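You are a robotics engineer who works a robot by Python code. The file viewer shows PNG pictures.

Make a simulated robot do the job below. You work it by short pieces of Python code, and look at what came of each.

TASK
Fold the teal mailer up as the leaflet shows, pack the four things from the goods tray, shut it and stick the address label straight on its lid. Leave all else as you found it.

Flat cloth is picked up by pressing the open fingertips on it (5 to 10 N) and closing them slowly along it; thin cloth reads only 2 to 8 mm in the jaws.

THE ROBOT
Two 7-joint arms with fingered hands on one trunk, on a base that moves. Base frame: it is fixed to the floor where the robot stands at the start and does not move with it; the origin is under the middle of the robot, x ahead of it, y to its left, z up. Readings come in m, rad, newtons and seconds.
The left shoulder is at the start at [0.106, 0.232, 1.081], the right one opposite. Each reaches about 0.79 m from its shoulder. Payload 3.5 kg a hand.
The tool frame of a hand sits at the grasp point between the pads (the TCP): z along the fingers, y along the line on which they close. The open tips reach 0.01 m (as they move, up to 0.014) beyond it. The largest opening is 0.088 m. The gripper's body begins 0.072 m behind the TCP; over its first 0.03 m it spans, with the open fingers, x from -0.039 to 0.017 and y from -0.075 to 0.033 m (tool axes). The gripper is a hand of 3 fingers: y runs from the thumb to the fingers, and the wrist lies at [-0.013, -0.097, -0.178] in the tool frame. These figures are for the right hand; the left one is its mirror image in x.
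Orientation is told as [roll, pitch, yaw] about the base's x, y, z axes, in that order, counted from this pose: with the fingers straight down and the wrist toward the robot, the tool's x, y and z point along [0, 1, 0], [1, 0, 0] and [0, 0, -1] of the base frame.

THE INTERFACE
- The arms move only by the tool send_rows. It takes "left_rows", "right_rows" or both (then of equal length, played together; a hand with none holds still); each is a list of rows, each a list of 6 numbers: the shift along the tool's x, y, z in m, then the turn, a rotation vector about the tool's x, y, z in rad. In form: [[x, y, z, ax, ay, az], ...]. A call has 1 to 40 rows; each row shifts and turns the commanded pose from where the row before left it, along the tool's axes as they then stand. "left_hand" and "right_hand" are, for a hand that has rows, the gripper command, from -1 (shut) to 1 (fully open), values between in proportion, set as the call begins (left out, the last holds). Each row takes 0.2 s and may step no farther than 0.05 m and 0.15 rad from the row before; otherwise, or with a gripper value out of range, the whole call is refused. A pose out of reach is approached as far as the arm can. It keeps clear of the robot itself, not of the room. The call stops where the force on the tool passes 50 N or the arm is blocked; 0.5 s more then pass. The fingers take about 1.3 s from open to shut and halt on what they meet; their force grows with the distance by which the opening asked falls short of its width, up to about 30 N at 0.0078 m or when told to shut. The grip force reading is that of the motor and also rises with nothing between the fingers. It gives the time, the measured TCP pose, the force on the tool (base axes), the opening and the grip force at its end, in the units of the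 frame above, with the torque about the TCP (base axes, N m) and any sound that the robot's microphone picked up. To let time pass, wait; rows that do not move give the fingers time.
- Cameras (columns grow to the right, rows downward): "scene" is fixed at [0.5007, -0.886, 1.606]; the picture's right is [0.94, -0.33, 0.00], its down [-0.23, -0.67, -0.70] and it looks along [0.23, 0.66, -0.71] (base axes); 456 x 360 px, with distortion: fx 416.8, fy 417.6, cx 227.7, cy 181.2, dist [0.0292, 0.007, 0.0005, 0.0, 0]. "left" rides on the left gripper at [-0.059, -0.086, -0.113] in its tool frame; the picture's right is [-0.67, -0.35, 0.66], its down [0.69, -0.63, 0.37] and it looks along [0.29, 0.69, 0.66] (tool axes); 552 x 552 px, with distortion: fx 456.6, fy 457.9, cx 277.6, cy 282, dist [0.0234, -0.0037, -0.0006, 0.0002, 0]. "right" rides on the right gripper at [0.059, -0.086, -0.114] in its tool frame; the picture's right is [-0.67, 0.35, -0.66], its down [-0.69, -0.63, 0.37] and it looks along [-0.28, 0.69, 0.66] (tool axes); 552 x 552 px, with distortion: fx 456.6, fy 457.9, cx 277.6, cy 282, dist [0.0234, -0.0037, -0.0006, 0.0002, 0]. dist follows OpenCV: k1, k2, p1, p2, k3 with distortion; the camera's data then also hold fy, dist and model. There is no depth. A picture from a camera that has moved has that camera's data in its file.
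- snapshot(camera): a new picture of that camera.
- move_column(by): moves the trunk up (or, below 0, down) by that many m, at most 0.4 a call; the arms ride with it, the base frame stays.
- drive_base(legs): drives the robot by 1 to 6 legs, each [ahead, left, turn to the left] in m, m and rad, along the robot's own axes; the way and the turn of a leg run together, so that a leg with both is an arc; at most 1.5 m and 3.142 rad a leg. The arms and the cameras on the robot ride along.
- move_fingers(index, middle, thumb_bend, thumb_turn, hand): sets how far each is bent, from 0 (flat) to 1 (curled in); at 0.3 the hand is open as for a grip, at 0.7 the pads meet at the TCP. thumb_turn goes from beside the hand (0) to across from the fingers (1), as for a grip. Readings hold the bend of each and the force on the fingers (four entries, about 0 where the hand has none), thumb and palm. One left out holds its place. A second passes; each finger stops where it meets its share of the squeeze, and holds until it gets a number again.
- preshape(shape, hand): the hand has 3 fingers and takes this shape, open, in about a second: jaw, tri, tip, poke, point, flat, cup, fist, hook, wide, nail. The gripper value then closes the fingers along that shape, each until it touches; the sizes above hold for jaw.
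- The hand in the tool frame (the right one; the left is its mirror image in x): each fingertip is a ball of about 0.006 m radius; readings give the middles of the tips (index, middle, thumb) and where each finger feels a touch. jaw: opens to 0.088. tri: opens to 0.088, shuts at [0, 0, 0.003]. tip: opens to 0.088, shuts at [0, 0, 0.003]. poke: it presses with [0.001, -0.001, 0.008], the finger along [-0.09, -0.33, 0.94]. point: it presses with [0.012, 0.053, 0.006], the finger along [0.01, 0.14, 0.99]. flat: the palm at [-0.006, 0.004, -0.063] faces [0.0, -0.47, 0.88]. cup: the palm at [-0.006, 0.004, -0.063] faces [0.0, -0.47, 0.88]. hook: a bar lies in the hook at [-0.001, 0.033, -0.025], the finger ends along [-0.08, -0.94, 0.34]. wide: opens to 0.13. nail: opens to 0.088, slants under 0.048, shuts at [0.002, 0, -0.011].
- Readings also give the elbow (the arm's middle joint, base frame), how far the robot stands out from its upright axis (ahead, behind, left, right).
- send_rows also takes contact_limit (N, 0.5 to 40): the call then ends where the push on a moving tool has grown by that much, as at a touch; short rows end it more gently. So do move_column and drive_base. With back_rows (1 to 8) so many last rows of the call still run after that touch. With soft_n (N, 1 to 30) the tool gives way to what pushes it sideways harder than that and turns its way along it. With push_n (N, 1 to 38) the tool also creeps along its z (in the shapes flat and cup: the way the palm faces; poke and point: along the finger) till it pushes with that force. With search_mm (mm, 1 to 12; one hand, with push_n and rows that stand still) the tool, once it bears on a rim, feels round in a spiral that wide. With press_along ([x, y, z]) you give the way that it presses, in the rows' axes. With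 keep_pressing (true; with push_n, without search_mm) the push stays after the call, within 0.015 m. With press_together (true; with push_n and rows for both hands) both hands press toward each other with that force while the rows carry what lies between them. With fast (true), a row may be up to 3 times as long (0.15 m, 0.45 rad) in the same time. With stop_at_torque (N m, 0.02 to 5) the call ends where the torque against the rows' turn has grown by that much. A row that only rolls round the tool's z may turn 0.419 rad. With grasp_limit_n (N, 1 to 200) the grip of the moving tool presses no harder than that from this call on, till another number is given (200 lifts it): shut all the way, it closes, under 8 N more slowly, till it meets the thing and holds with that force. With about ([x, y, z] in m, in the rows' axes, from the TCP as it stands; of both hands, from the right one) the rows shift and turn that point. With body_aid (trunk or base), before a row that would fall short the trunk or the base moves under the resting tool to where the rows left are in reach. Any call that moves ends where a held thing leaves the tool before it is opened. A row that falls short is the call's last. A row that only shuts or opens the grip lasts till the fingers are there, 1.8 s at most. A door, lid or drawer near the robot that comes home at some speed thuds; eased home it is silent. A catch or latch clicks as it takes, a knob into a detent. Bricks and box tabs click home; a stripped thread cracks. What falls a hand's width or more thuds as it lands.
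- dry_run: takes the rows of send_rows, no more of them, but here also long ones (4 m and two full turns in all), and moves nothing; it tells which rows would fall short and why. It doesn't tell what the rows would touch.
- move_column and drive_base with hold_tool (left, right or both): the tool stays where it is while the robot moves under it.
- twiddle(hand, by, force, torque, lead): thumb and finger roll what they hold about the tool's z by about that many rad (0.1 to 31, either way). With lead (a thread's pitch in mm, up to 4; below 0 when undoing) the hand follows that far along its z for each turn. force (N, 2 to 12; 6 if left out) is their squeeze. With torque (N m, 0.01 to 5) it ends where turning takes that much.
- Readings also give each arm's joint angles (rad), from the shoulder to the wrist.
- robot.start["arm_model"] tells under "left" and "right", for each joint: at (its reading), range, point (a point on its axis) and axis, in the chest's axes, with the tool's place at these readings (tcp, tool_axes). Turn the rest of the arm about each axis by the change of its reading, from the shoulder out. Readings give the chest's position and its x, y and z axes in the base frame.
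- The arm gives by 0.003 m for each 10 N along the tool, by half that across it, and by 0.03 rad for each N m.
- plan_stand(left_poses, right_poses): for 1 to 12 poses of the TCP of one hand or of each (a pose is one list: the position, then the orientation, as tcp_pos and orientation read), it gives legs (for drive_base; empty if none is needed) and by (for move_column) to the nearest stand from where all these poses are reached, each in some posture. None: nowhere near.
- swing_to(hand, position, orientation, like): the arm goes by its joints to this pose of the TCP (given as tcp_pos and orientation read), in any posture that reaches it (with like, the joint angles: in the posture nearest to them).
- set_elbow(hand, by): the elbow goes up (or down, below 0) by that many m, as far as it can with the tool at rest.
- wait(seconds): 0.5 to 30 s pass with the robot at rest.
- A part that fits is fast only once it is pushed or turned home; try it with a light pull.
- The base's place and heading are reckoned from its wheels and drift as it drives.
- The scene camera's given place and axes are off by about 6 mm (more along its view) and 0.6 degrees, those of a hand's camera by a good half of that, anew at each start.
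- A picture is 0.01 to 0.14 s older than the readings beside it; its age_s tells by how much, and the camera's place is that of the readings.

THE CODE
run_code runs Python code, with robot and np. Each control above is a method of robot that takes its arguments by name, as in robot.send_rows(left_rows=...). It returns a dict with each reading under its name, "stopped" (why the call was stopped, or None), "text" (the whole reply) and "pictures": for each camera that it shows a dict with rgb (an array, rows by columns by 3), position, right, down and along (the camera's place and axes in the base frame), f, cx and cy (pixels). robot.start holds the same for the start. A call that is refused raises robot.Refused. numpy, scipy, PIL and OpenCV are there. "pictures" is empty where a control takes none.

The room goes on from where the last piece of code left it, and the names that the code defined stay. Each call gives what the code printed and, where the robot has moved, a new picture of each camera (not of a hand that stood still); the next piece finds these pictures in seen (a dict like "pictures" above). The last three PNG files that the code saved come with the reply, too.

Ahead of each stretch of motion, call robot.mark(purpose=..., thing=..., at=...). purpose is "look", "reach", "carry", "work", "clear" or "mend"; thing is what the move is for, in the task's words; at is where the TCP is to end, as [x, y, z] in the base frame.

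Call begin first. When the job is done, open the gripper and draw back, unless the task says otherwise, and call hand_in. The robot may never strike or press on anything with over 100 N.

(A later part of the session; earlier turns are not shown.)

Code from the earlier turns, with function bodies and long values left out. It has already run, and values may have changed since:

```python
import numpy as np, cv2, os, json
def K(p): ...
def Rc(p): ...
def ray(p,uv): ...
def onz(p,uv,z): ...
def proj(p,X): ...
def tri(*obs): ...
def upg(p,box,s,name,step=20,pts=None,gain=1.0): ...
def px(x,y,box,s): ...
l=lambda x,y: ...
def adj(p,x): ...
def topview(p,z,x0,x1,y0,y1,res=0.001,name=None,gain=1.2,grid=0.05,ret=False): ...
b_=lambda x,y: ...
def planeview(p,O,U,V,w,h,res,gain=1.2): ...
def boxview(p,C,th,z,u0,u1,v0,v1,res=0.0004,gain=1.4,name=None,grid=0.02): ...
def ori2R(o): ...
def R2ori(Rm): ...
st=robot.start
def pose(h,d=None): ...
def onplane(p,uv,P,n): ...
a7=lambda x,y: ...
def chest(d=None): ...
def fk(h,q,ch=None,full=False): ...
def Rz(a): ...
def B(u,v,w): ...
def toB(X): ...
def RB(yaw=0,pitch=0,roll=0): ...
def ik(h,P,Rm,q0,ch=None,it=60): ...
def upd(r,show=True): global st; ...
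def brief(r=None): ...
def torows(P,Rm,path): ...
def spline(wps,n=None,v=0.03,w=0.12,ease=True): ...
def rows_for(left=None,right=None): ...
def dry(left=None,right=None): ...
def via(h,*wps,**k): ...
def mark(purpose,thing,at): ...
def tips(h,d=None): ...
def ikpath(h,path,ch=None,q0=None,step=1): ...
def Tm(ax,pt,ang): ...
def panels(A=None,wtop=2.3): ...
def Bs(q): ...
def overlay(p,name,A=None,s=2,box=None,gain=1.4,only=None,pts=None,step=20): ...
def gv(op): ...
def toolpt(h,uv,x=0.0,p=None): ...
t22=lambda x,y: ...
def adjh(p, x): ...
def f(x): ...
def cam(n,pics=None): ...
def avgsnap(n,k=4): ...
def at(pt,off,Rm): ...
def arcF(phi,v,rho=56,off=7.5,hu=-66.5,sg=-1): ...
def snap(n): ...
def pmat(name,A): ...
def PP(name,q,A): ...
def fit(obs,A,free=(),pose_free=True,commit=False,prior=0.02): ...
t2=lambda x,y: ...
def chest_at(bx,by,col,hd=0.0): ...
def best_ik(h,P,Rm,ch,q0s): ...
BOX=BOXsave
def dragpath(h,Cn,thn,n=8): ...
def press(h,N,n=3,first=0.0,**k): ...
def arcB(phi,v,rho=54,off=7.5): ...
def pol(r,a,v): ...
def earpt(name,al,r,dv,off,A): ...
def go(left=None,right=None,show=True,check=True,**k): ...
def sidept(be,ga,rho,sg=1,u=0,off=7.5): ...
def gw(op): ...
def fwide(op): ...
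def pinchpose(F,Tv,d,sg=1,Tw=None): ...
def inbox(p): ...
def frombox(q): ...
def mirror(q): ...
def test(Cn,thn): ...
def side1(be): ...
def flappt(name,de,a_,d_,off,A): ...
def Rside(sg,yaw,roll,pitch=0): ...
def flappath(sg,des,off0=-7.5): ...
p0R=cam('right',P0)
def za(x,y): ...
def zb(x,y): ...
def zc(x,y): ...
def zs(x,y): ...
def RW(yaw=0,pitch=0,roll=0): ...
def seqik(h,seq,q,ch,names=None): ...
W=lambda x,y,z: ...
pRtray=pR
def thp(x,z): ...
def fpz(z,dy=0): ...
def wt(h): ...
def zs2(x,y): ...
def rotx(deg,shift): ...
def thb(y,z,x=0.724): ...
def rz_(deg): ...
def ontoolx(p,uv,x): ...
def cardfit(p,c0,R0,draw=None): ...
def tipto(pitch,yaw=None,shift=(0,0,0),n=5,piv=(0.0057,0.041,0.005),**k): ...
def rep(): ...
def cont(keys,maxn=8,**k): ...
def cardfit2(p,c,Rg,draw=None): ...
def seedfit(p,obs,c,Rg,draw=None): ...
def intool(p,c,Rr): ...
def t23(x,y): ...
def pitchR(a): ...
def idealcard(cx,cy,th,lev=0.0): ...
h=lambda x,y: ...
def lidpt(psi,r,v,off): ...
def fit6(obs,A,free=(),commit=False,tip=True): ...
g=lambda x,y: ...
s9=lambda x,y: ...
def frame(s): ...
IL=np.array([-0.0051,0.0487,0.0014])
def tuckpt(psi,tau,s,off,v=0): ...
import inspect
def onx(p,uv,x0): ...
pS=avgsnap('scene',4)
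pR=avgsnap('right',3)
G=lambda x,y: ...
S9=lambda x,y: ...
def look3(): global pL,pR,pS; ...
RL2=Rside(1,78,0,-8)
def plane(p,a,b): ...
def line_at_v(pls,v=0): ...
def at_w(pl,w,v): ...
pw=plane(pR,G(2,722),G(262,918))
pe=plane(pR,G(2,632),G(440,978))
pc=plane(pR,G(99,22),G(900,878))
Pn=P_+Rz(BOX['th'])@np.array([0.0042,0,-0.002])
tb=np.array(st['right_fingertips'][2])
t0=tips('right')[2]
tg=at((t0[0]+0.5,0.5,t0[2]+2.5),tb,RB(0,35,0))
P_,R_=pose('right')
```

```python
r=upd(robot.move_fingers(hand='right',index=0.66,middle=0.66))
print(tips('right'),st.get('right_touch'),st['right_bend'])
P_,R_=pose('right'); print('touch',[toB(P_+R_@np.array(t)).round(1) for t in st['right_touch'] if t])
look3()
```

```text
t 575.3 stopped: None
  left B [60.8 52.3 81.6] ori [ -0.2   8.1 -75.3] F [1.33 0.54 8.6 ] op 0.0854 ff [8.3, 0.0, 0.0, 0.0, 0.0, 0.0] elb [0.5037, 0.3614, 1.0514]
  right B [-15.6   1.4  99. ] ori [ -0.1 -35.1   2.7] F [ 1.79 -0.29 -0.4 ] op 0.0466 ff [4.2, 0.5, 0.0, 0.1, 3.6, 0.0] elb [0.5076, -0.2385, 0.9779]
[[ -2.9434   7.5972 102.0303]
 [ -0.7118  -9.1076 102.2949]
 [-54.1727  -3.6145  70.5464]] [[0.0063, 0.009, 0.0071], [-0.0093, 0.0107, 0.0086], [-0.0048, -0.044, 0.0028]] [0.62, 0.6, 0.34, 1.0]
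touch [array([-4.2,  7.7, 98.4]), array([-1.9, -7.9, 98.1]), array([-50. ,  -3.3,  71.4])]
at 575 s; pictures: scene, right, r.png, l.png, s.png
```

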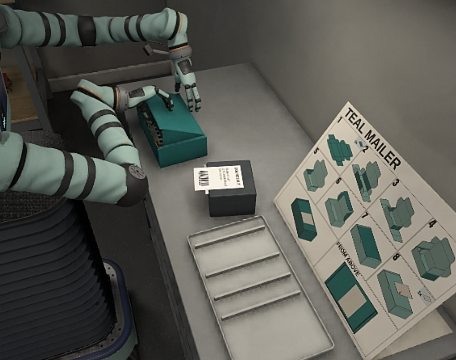

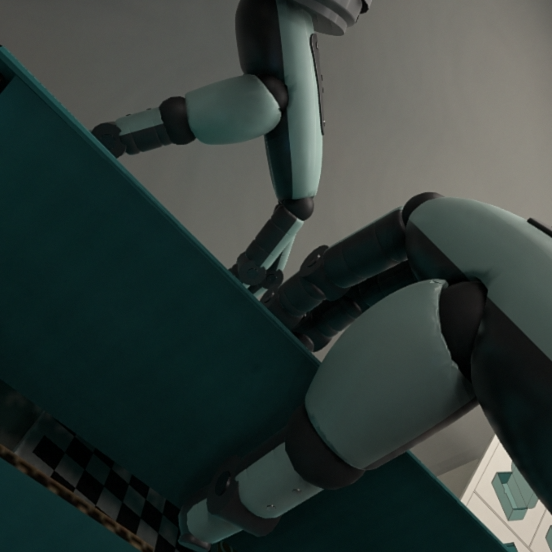

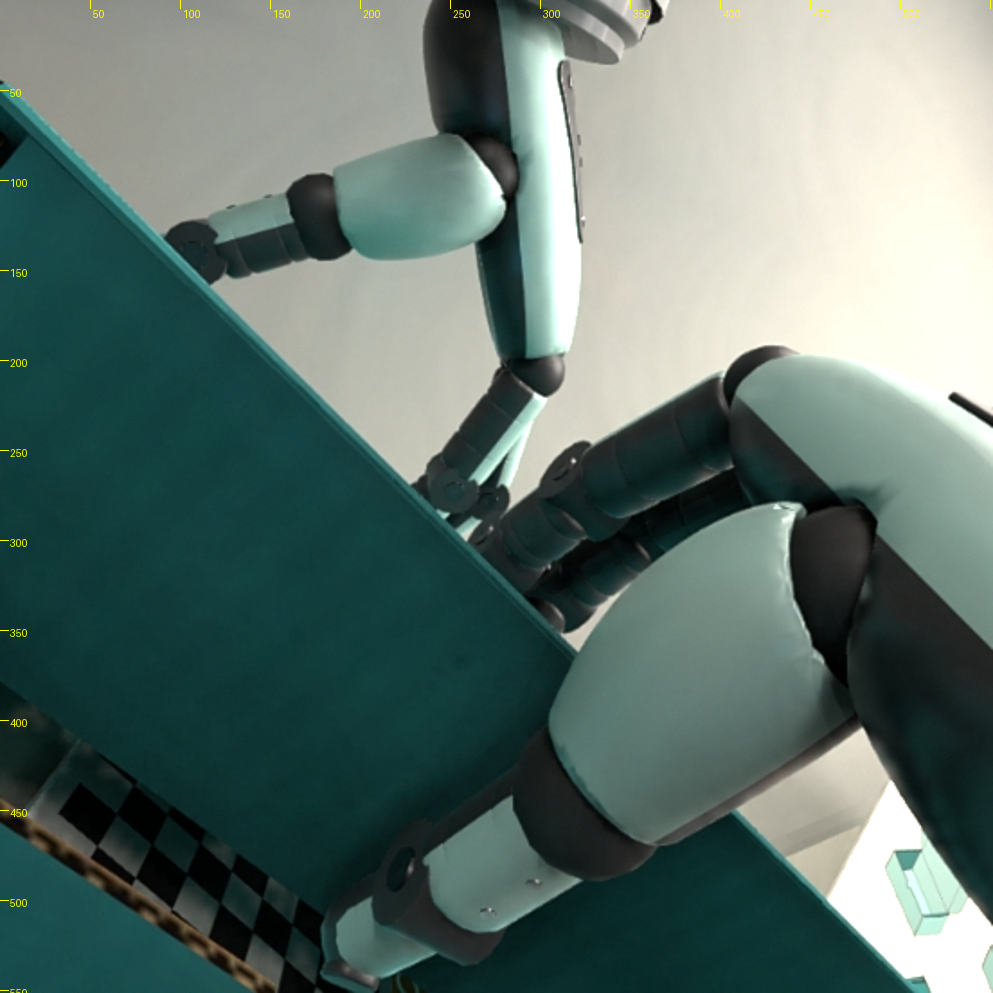

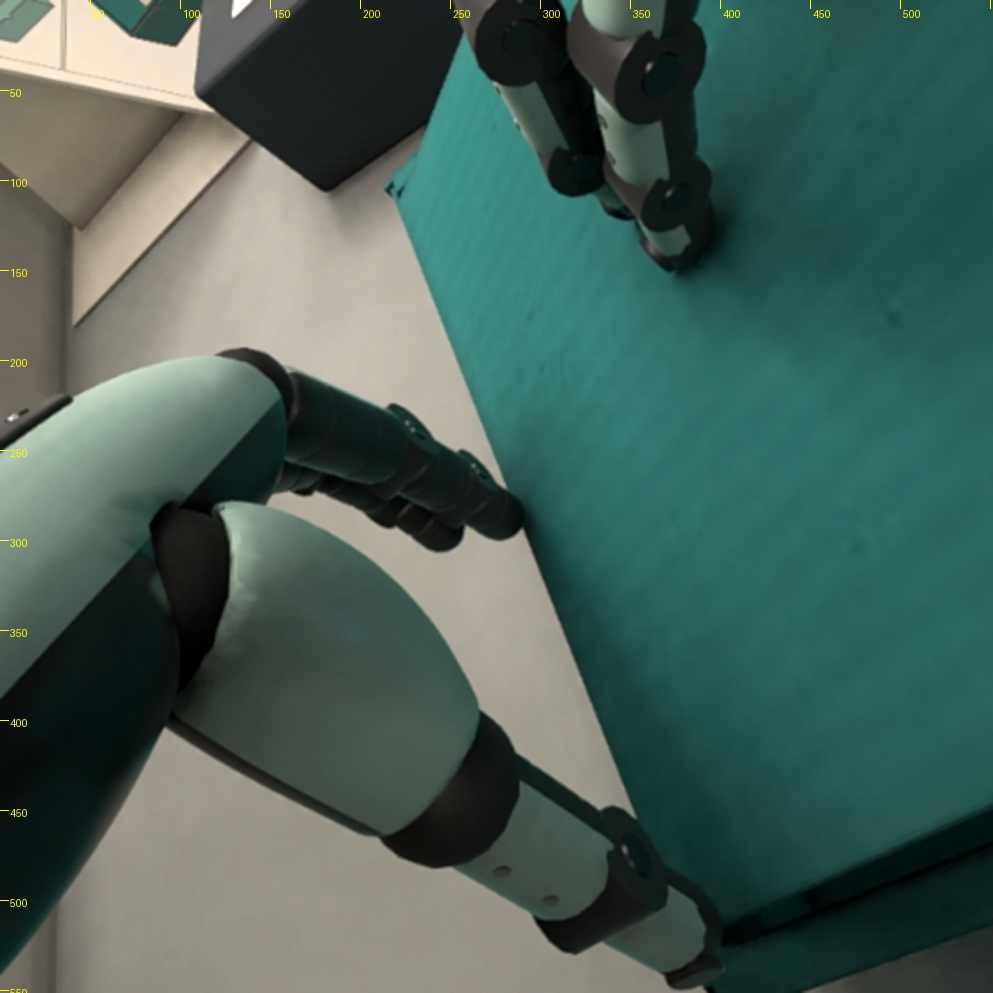

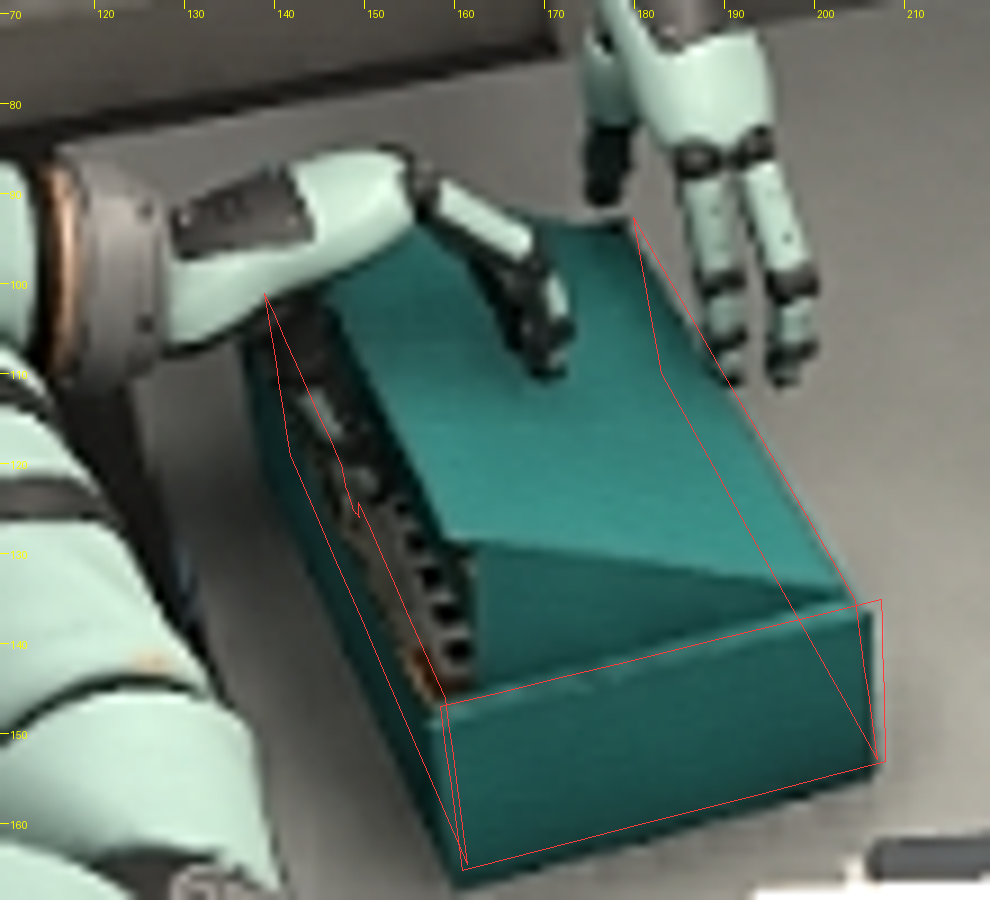

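```python
P_,R_=pose('right'); fo=np.mean(np.array(st['right_fingertips'])[:2],0); print(fo,toB(P_+R_@fo))
Rt4=RB(0,35,0)
wp=[at(q,fo,Rt4) for q in [(-13,1.5,101.5),(-26,1.5,100),(-35,1,94),(-40,0,87)]]
mark('work','lid of the mailer',wp[-1][0])
r=go(right=via('right',*wp,n=11),contact_limit=14)
print(tips('right'),st.get('right_touch'),st['right_bend'],tips('left'))
look3()
```

```text
[-0.0022  0.0131  0.0053] [ -1.8276  -0.7552 102.1626]
t 577.3 stopped: stopped in row 8 (right hand): the held thing left the tool; the commanded pose is now the measured one
  left B [60.  52.2 80.4] ori [ -0.2   8.1 -75.5] F [-0.01 -0.3   7.4 ] op 0.0851 ff [7.9, 0.0, 0.0, 0.0, 0.0, 0.0] elb [0.5037, 0.3595, 1.0506]
  right B [-42.9   5.3  98. ] ori [ -0.1 -35.    3. ] F [ 0.52  0.38 -0.4 ] op 0.0314 ff [0.0, 0.0, 0.1, 0.1, 0.0, 0.0] elb [0.4972, -0.2315, 0.9637]
  >> right joints allow a turn about the tool's z of: [0.524, -2.094] | stopped in row 8 (right hand): the held thing left the tool; the commanded pose is now the measured one
[[-38.2595  10.1641  98.898 ]
 [-29.1566  -4.4116 101.4795]
 [-74.4582  -0.1597  72.0128]] None [0.71, 0.62, 0.35, 1.0] [[ 63.8044  12.4567  71.0485]
 [ 79.1751   5.839   69.7301]
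 [ 50.0693 101.587   86.2368]]
at 577 s; pictures: scene, right, r.png, l.png, s.png
```

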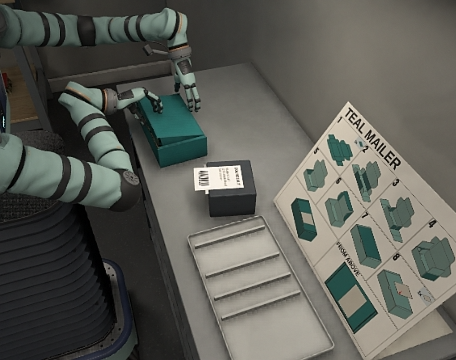

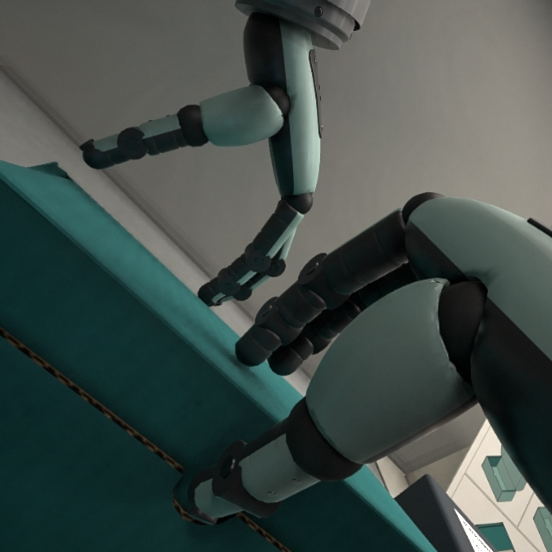

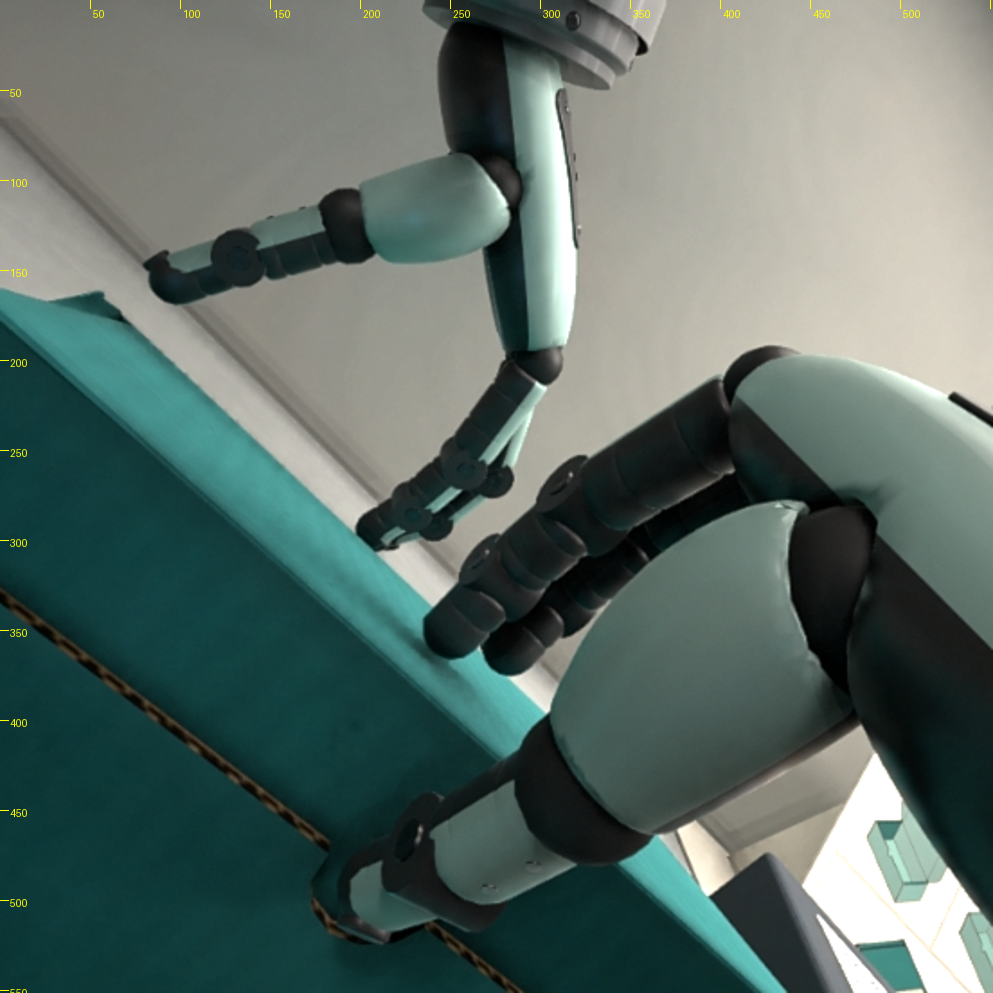

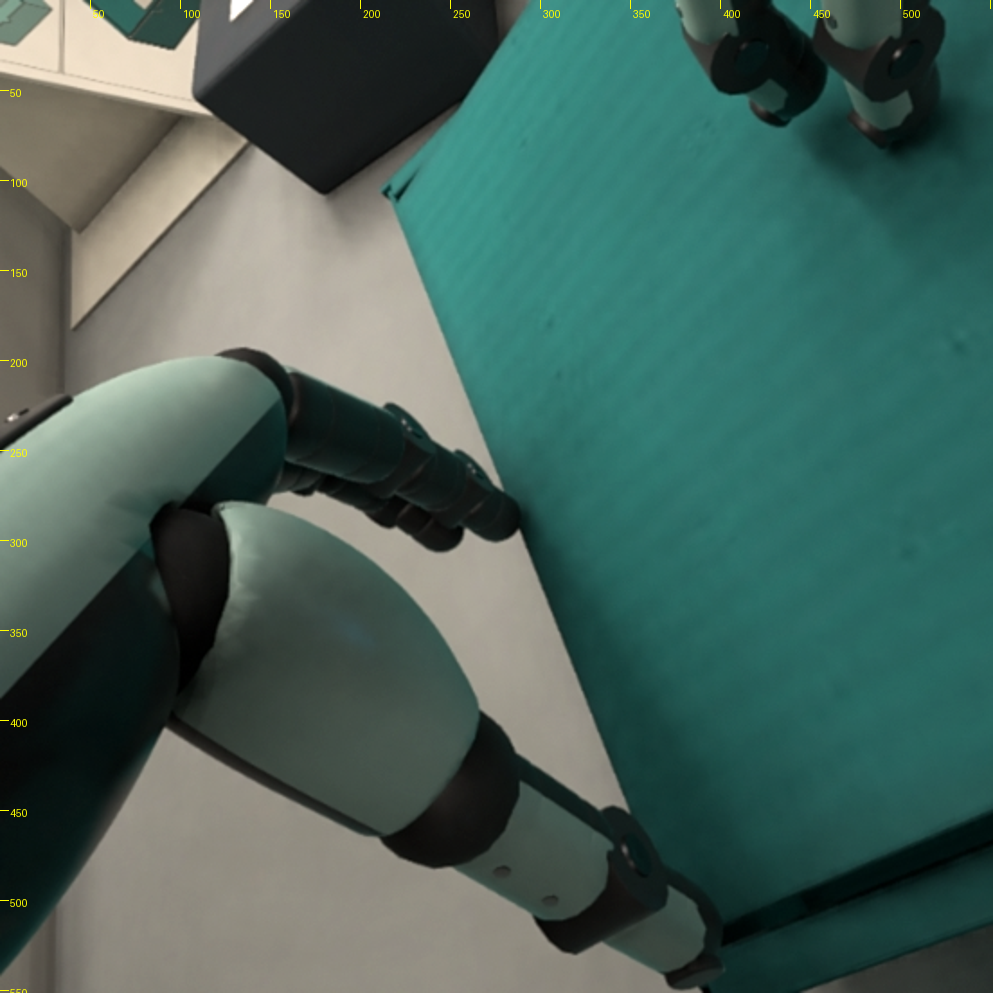

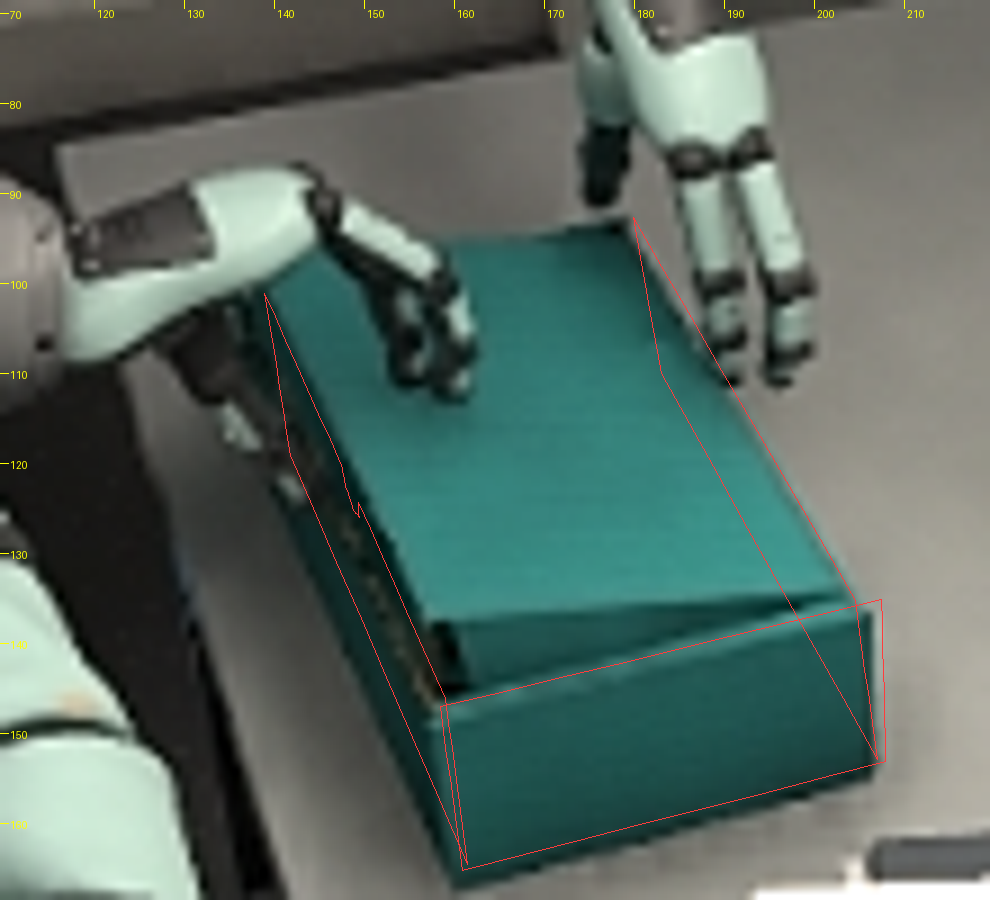

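```python
io=np.array(st['right_fingertips'][0])
rw=[at(q,io,Rt4) for q in [(-43,9,96),(-47,6,88),(-48,4,76)]]
lw=[at(q,IL,RL2) for q in [(70,8,84),(68,18,104),(62,32,120)]]
mark('work','lid of the mailer',rw[-1][0])
r=go(right=via('right',*rw,n=10),left=via('left',*lw,n=10),contact_limit=16)
print(tips('right'),st.get('right_touch'),st['right_bend'],tips('left'))
print(r['text'][-300:])
```

```text
t 580.2 stopped: None
  left B [ 56.7  80.1 128.6] ori [ -0.2   8.7 -75.5] F [ 0.1 -0.1  0.2] op 0.0872 ff [0.1, 0.0, 0.1, 0.0, 0.0, 0.0] elb [0.5013, 0.3826, 1.0798]
  right B [-52.3  -0.2  73.8] ori [ -0.1 -35.    2.8] F [ 0.4  -0.02  1.8 ] op 0.0329 ff [2.0, 0.0, 0.0, 0.0, 0.0, 0.0] elb [0.4858, -0.2434, 0.955]
  >> left joints allow a turn about the tool's z of: [1.047, -2.094] | right joints allow a turn about the tool's z of: [0.524, -2.269]
[[-45.8237   4.8057  74.0844]
 [-38.6596  -9.8933  77.2852]
 [-83.9213  -5.5073  47.7769]] [[0.0081, 0.0053, 0.0092], None, None] [0.7, 0.62, 0.35, 1.0] [[ 61.5346  31.5339 118.5501]
 [ 75.7608  33.8329 117.3978]
 [ 46.7863 129.4271 134.9909]]
bout the tool's z of: [0.524, -2.269]
trunk travel left (down, up): [-0.239, 0.216]
robot x, y, heading: [0.1977, -0.0272, 0.004]
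stands out: [0.572, 0.236, 0.488, 0.304]
chest position: [0.2149, -0.026, 1.1621]
chest axes: [[0.9919, 0.0033, -0.127], [-0.0034, 1.0, -0.0011], [0.127, 0.0015, 0.9919]]
at 580 s; pictures: scene, right, left
```

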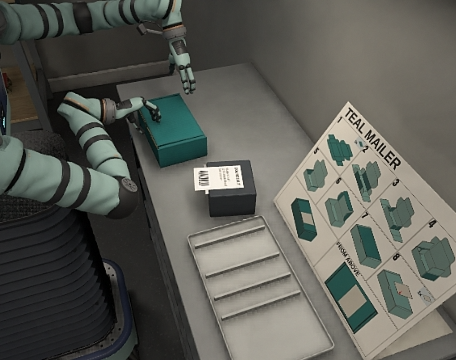

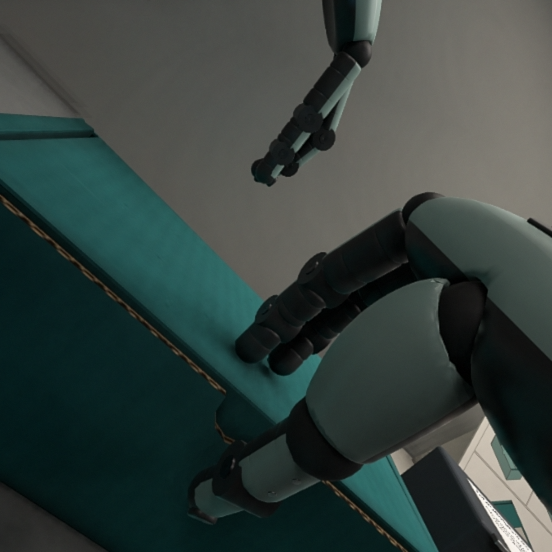

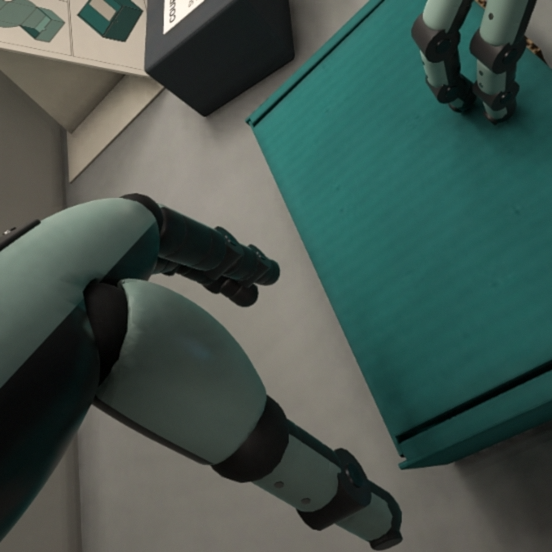

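```python
mark('work','lid of the mailer',pose('right')[0]-np.array([0,0,0.002]))
P_,R_=pose('right'); d=R_.T@np.array([0,0,-1.])
r=upd(robot.send_rows(right_rows=[[0]*6]*12,push_n=7,press_along=[float(x) for x in d]))
print(tips('right'),st.get('right_touch'),st['right_bend'])
print(r['text'][-300:])
look3()
```

```text
t 582.7 stopped: None
  left B [ 56.4  79.9 128.6] ori [ -0.2   8.7 -75.5] F [-0.27  0.61 -0.5 ] op 0.0872 ff [0.0, 0.0, 0.0, 0.1, 0.0, 0.1] elb [0.5013, 0.3826, 1.0798]
  right B [-53.1  -0.9  69.6] ori [  0.1 -35.2   2.8] F [-1.31 -0.24  6.3 ] op 0.0329 ff [6.5, 0.0, 0.1, 0.0, 0.0, 0.1] elb [0.4833, -0.2426, 0.9538]
  >> right joints allow a turn about the tool's z of: [0.524, -2.269]
[[-46.5635   4.1475  69.9121]
 [-39.3921 -10.5484  73.1104]
 [-84.5702  -6.166   43.4736]] [[0.0095, 0.0059, 0.01], None, None] [0.7, 0.62, 0.35, 1.0]
out the tool's z of: [0.524, -2.269]
trunk travel left (down, up): [-0.239, 0.216]
robot x, y, heading: [0.1977, -0.0272, 0.004]
stands out: [0.572, 0.236, 0.487, 0.305]
chest position: [0.2133, -0.0263, 1.1616]
chest axes: [[0.992, 0.0034, -0.1263], [-0.0035, 1.0, -0.0009], [0.1263, 0.0013, 0.992]]
at 583 s; pictures: scene, right, r.png, l.png, s.png
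```

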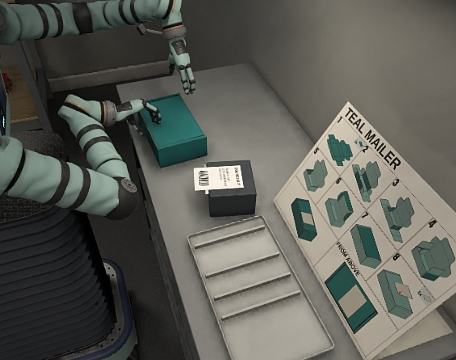

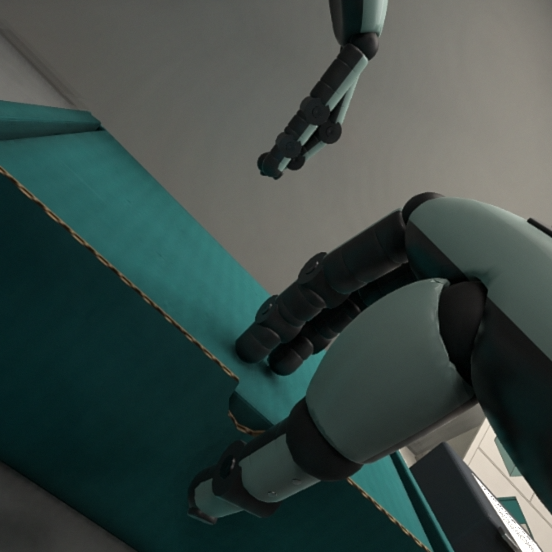

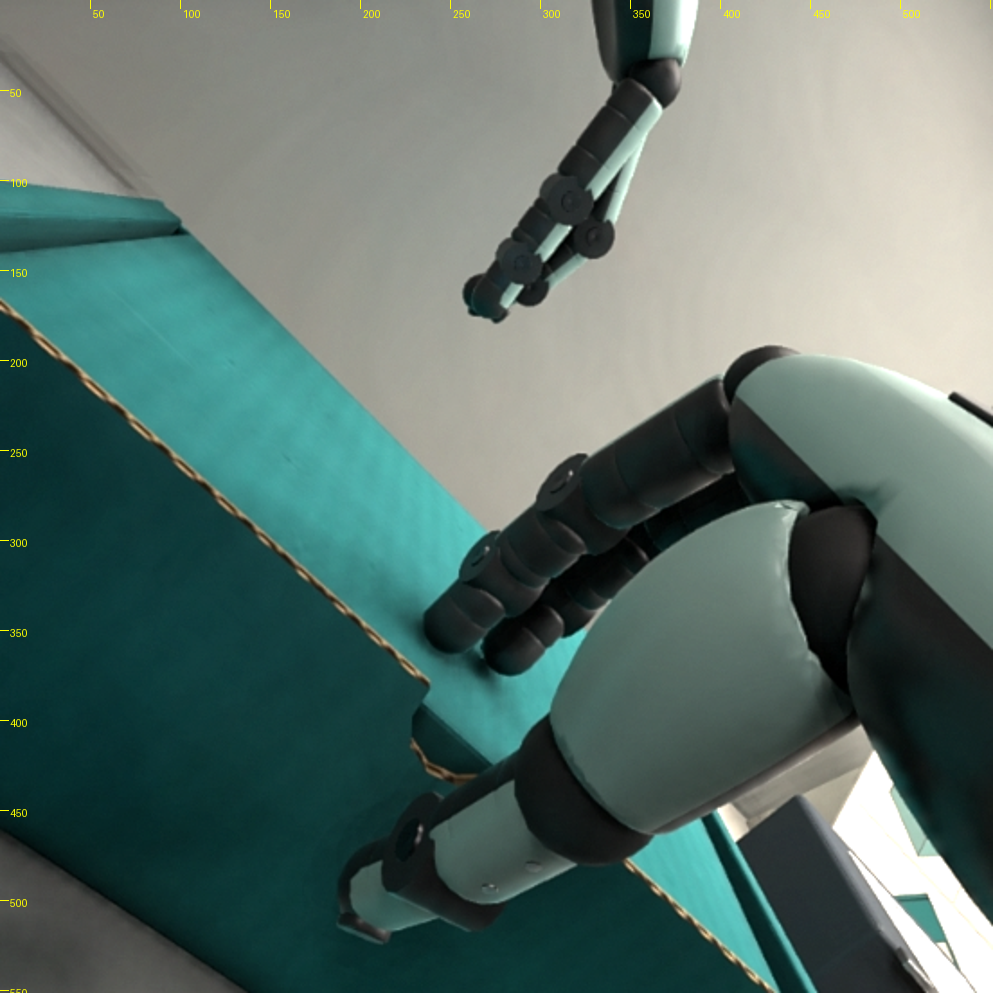

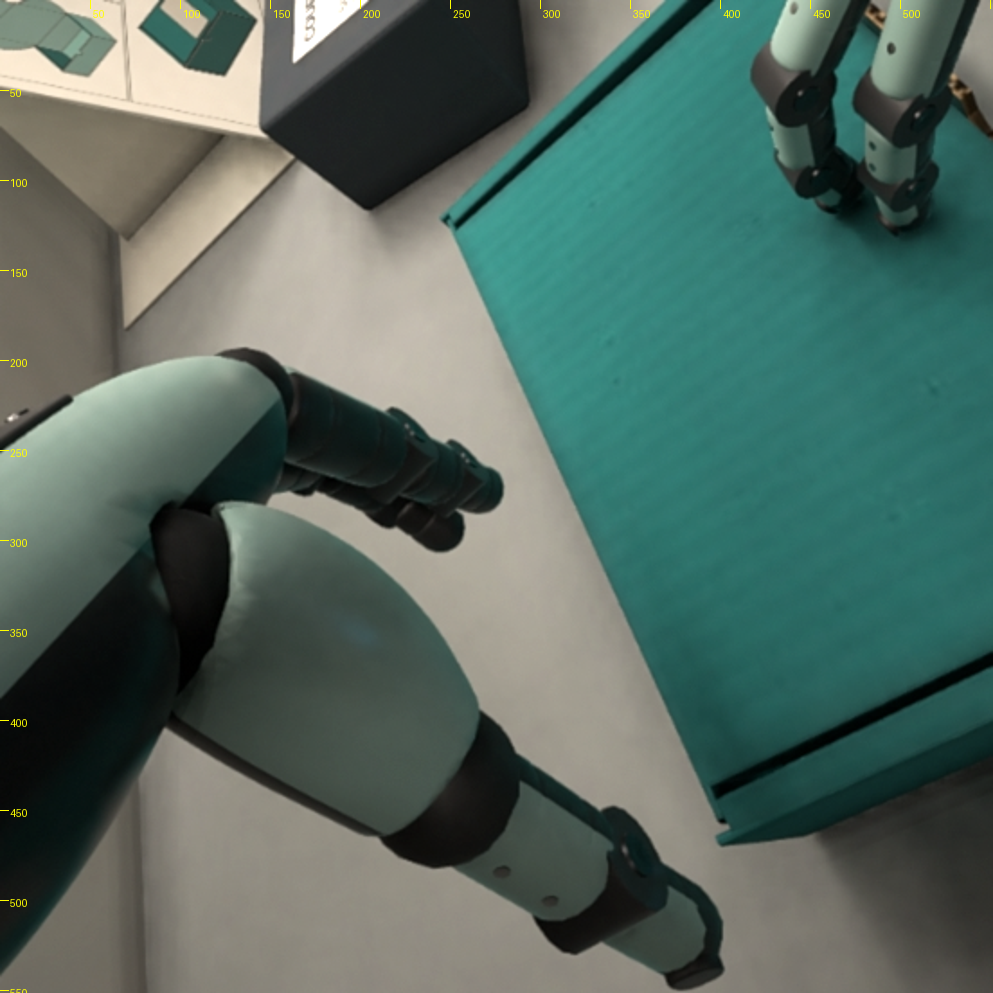

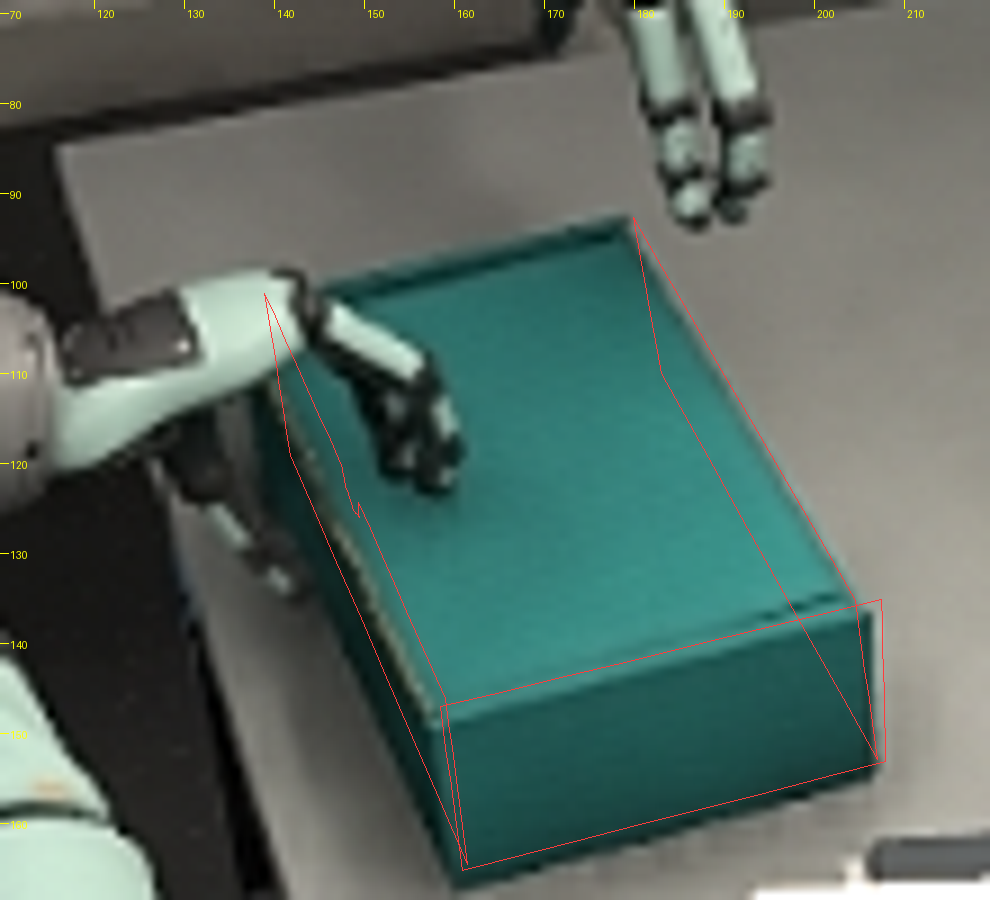

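```python
pS=avgsnap('scene',8)
upg(pS,(180,150,270,230),11,'s.png',step=10,gain=1.1)
upg(p0R,(0,0,552,552),1.8,'r.png',step=50,gain=1.3)
upg(pRtray,(0,0,552,552),1.8,'l.png',step=50,gain=1.3)
for p in (p0R,pRtray): print(p['position'],p['along'])
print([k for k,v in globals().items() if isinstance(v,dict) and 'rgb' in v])
```

```text
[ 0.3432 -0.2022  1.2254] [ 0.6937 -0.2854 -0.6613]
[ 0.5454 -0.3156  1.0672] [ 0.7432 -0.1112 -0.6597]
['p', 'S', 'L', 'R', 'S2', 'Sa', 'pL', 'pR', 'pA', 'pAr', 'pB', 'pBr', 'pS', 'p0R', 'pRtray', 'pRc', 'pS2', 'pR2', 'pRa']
at 583 s; pictures: s.png, r.png, l.png
```

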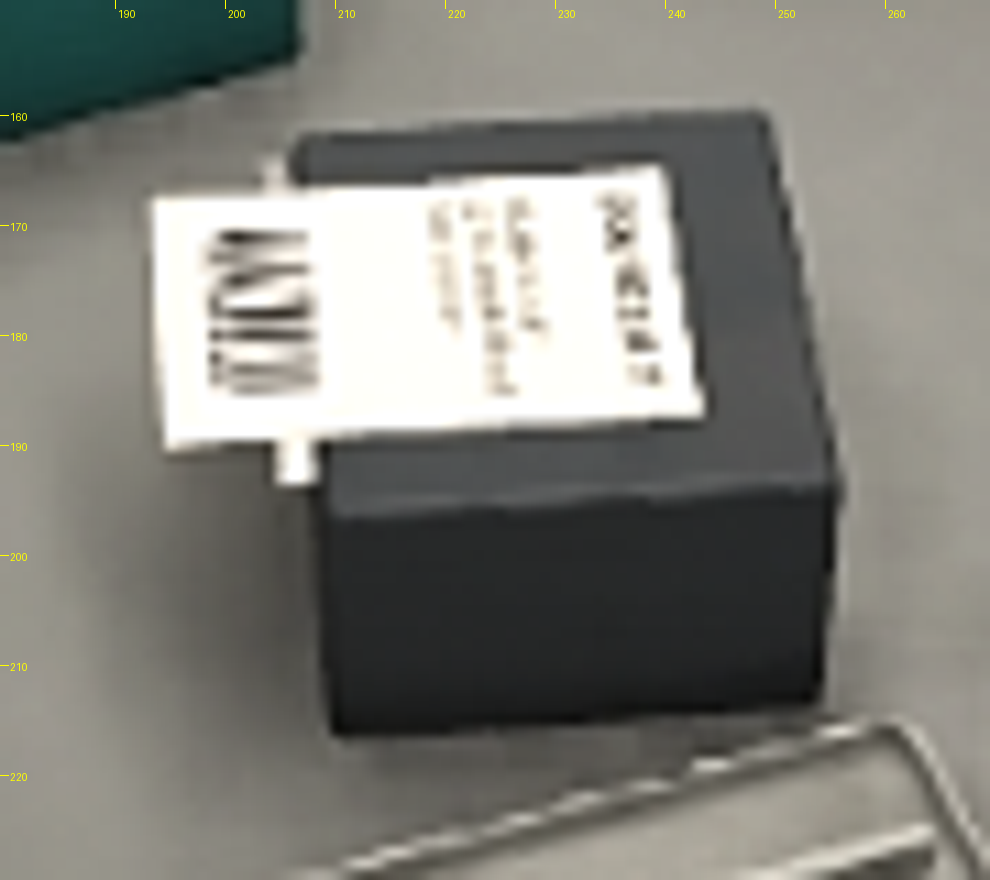

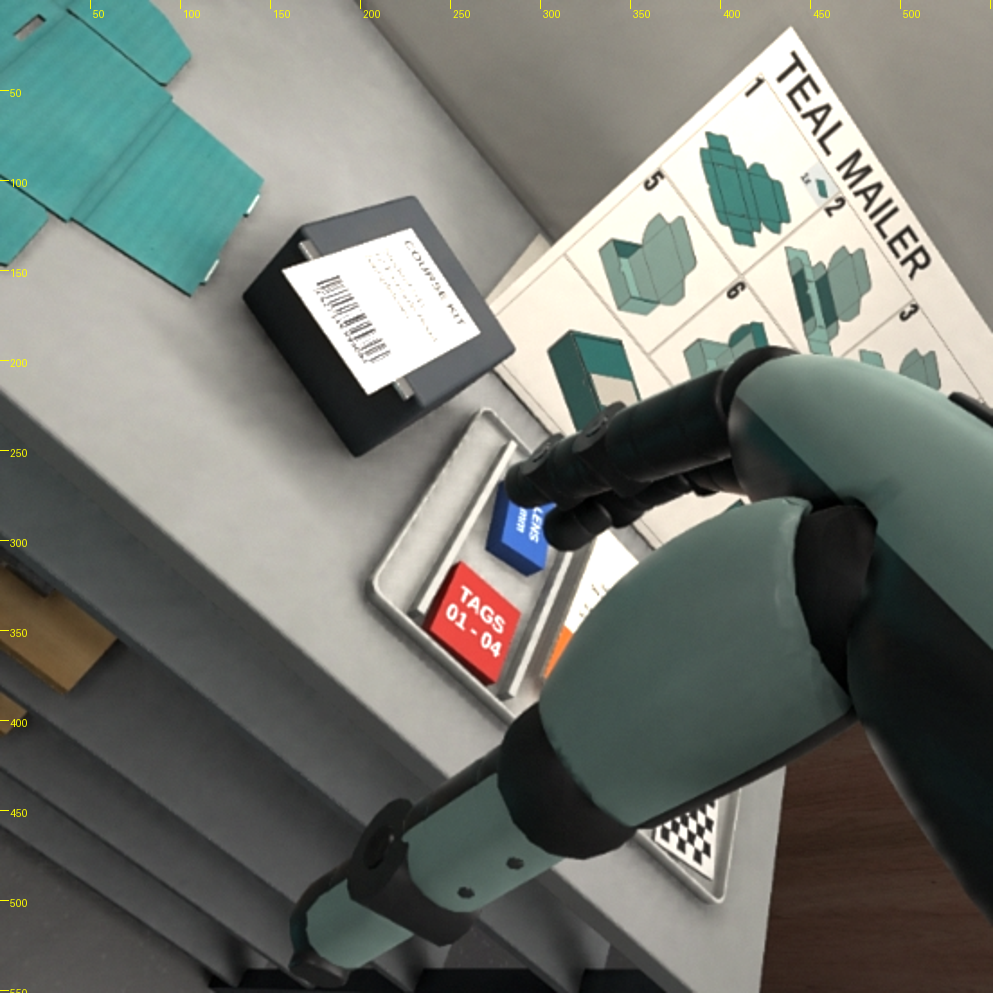

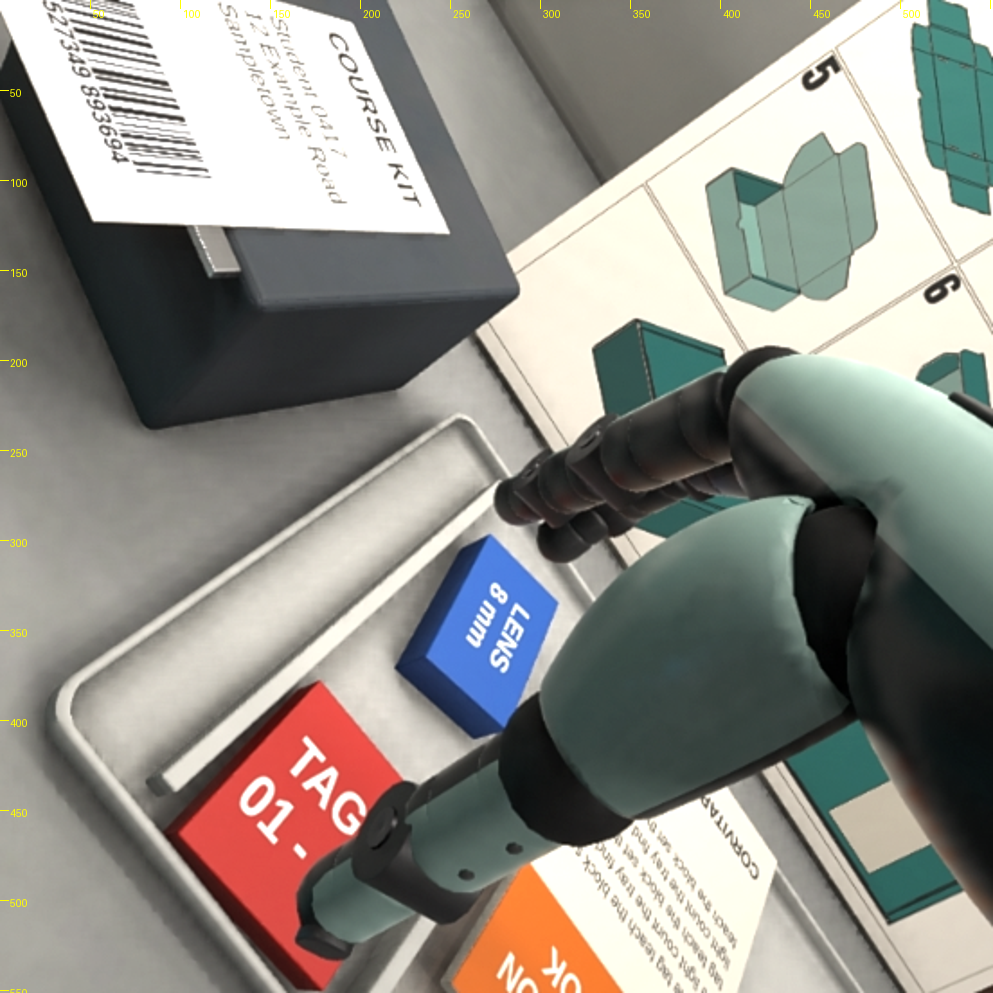

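```python
upg(pS,(310,225,456,360),7,'s.png',step=10,gain=1.1)
S11=lambda x,y:(180+x/11-0.5,150+y/11-0.5)
cs=[S11(151,199),S11(166,451),S11(705,414),S11(664,165)]
for z in (0.912,0.916,0.92):
    Q=np.array([onz(pS,c,z) for c in cs]); print(z,Q[:,:2].round(4).tolist(),np.linalg.norm(Q-np.roll(Q,1,0),axis=1).round(4),np.degrees(np.arctan2(*(Q[3]+Q[2]-Q[0]-Q[1])[[1,0]])).round(1))
for n in ['pA','pAr','pB','pBr','pRc','pR2','pRa','L','R']:
    p_=globals()[n]; print(n,p_['rgb'].shape,p_['position'],p_['along'])
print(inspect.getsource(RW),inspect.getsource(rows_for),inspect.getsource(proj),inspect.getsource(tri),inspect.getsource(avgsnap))
```

```text
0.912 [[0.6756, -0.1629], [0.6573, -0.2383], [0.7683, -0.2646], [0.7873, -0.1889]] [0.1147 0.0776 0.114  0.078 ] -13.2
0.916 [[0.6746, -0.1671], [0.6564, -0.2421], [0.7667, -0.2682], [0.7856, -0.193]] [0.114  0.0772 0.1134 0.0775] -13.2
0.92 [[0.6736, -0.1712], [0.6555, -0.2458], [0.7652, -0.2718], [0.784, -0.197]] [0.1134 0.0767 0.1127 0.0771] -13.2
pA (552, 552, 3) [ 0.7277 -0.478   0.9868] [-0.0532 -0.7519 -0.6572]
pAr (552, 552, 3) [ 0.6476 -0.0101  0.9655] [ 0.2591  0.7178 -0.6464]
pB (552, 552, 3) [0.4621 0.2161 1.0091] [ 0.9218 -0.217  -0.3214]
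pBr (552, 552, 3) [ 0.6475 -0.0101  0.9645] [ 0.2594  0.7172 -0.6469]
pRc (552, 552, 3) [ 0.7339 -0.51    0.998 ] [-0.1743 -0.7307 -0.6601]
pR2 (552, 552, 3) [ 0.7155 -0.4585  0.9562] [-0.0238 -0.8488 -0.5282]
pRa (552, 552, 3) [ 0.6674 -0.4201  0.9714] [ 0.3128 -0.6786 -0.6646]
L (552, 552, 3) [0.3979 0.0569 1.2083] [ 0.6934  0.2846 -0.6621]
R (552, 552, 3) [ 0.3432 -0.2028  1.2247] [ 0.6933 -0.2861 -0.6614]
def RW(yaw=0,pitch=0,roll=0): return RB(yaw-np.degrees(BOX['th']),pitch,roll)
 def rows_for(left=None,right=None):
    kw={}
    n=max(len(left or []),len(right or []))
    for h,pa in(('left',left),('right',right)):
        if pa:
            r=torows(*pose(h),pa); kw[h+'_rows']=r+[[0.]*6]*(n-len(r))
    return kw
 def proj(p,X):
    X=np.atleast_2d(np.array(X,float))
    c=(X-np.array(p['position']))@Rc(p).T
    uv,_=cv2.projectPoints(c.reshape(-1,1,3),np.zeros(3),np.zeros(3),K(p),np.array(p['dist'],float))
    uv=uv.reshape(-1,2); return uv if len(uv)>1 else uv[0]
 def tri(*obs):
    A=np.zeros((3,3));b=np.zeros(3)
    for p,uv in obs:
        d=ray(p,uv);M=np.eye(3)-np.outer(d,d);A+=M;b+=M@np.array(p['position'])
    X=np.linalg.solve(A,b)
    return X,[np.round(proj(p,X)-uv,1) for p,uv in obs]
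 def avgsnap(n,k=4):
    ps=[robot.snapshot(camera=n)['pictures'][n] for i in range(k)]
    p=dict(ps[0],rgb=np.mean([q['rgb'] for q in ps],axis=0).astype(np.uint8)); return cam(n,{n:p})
at 583 s; pictures: s.png
```

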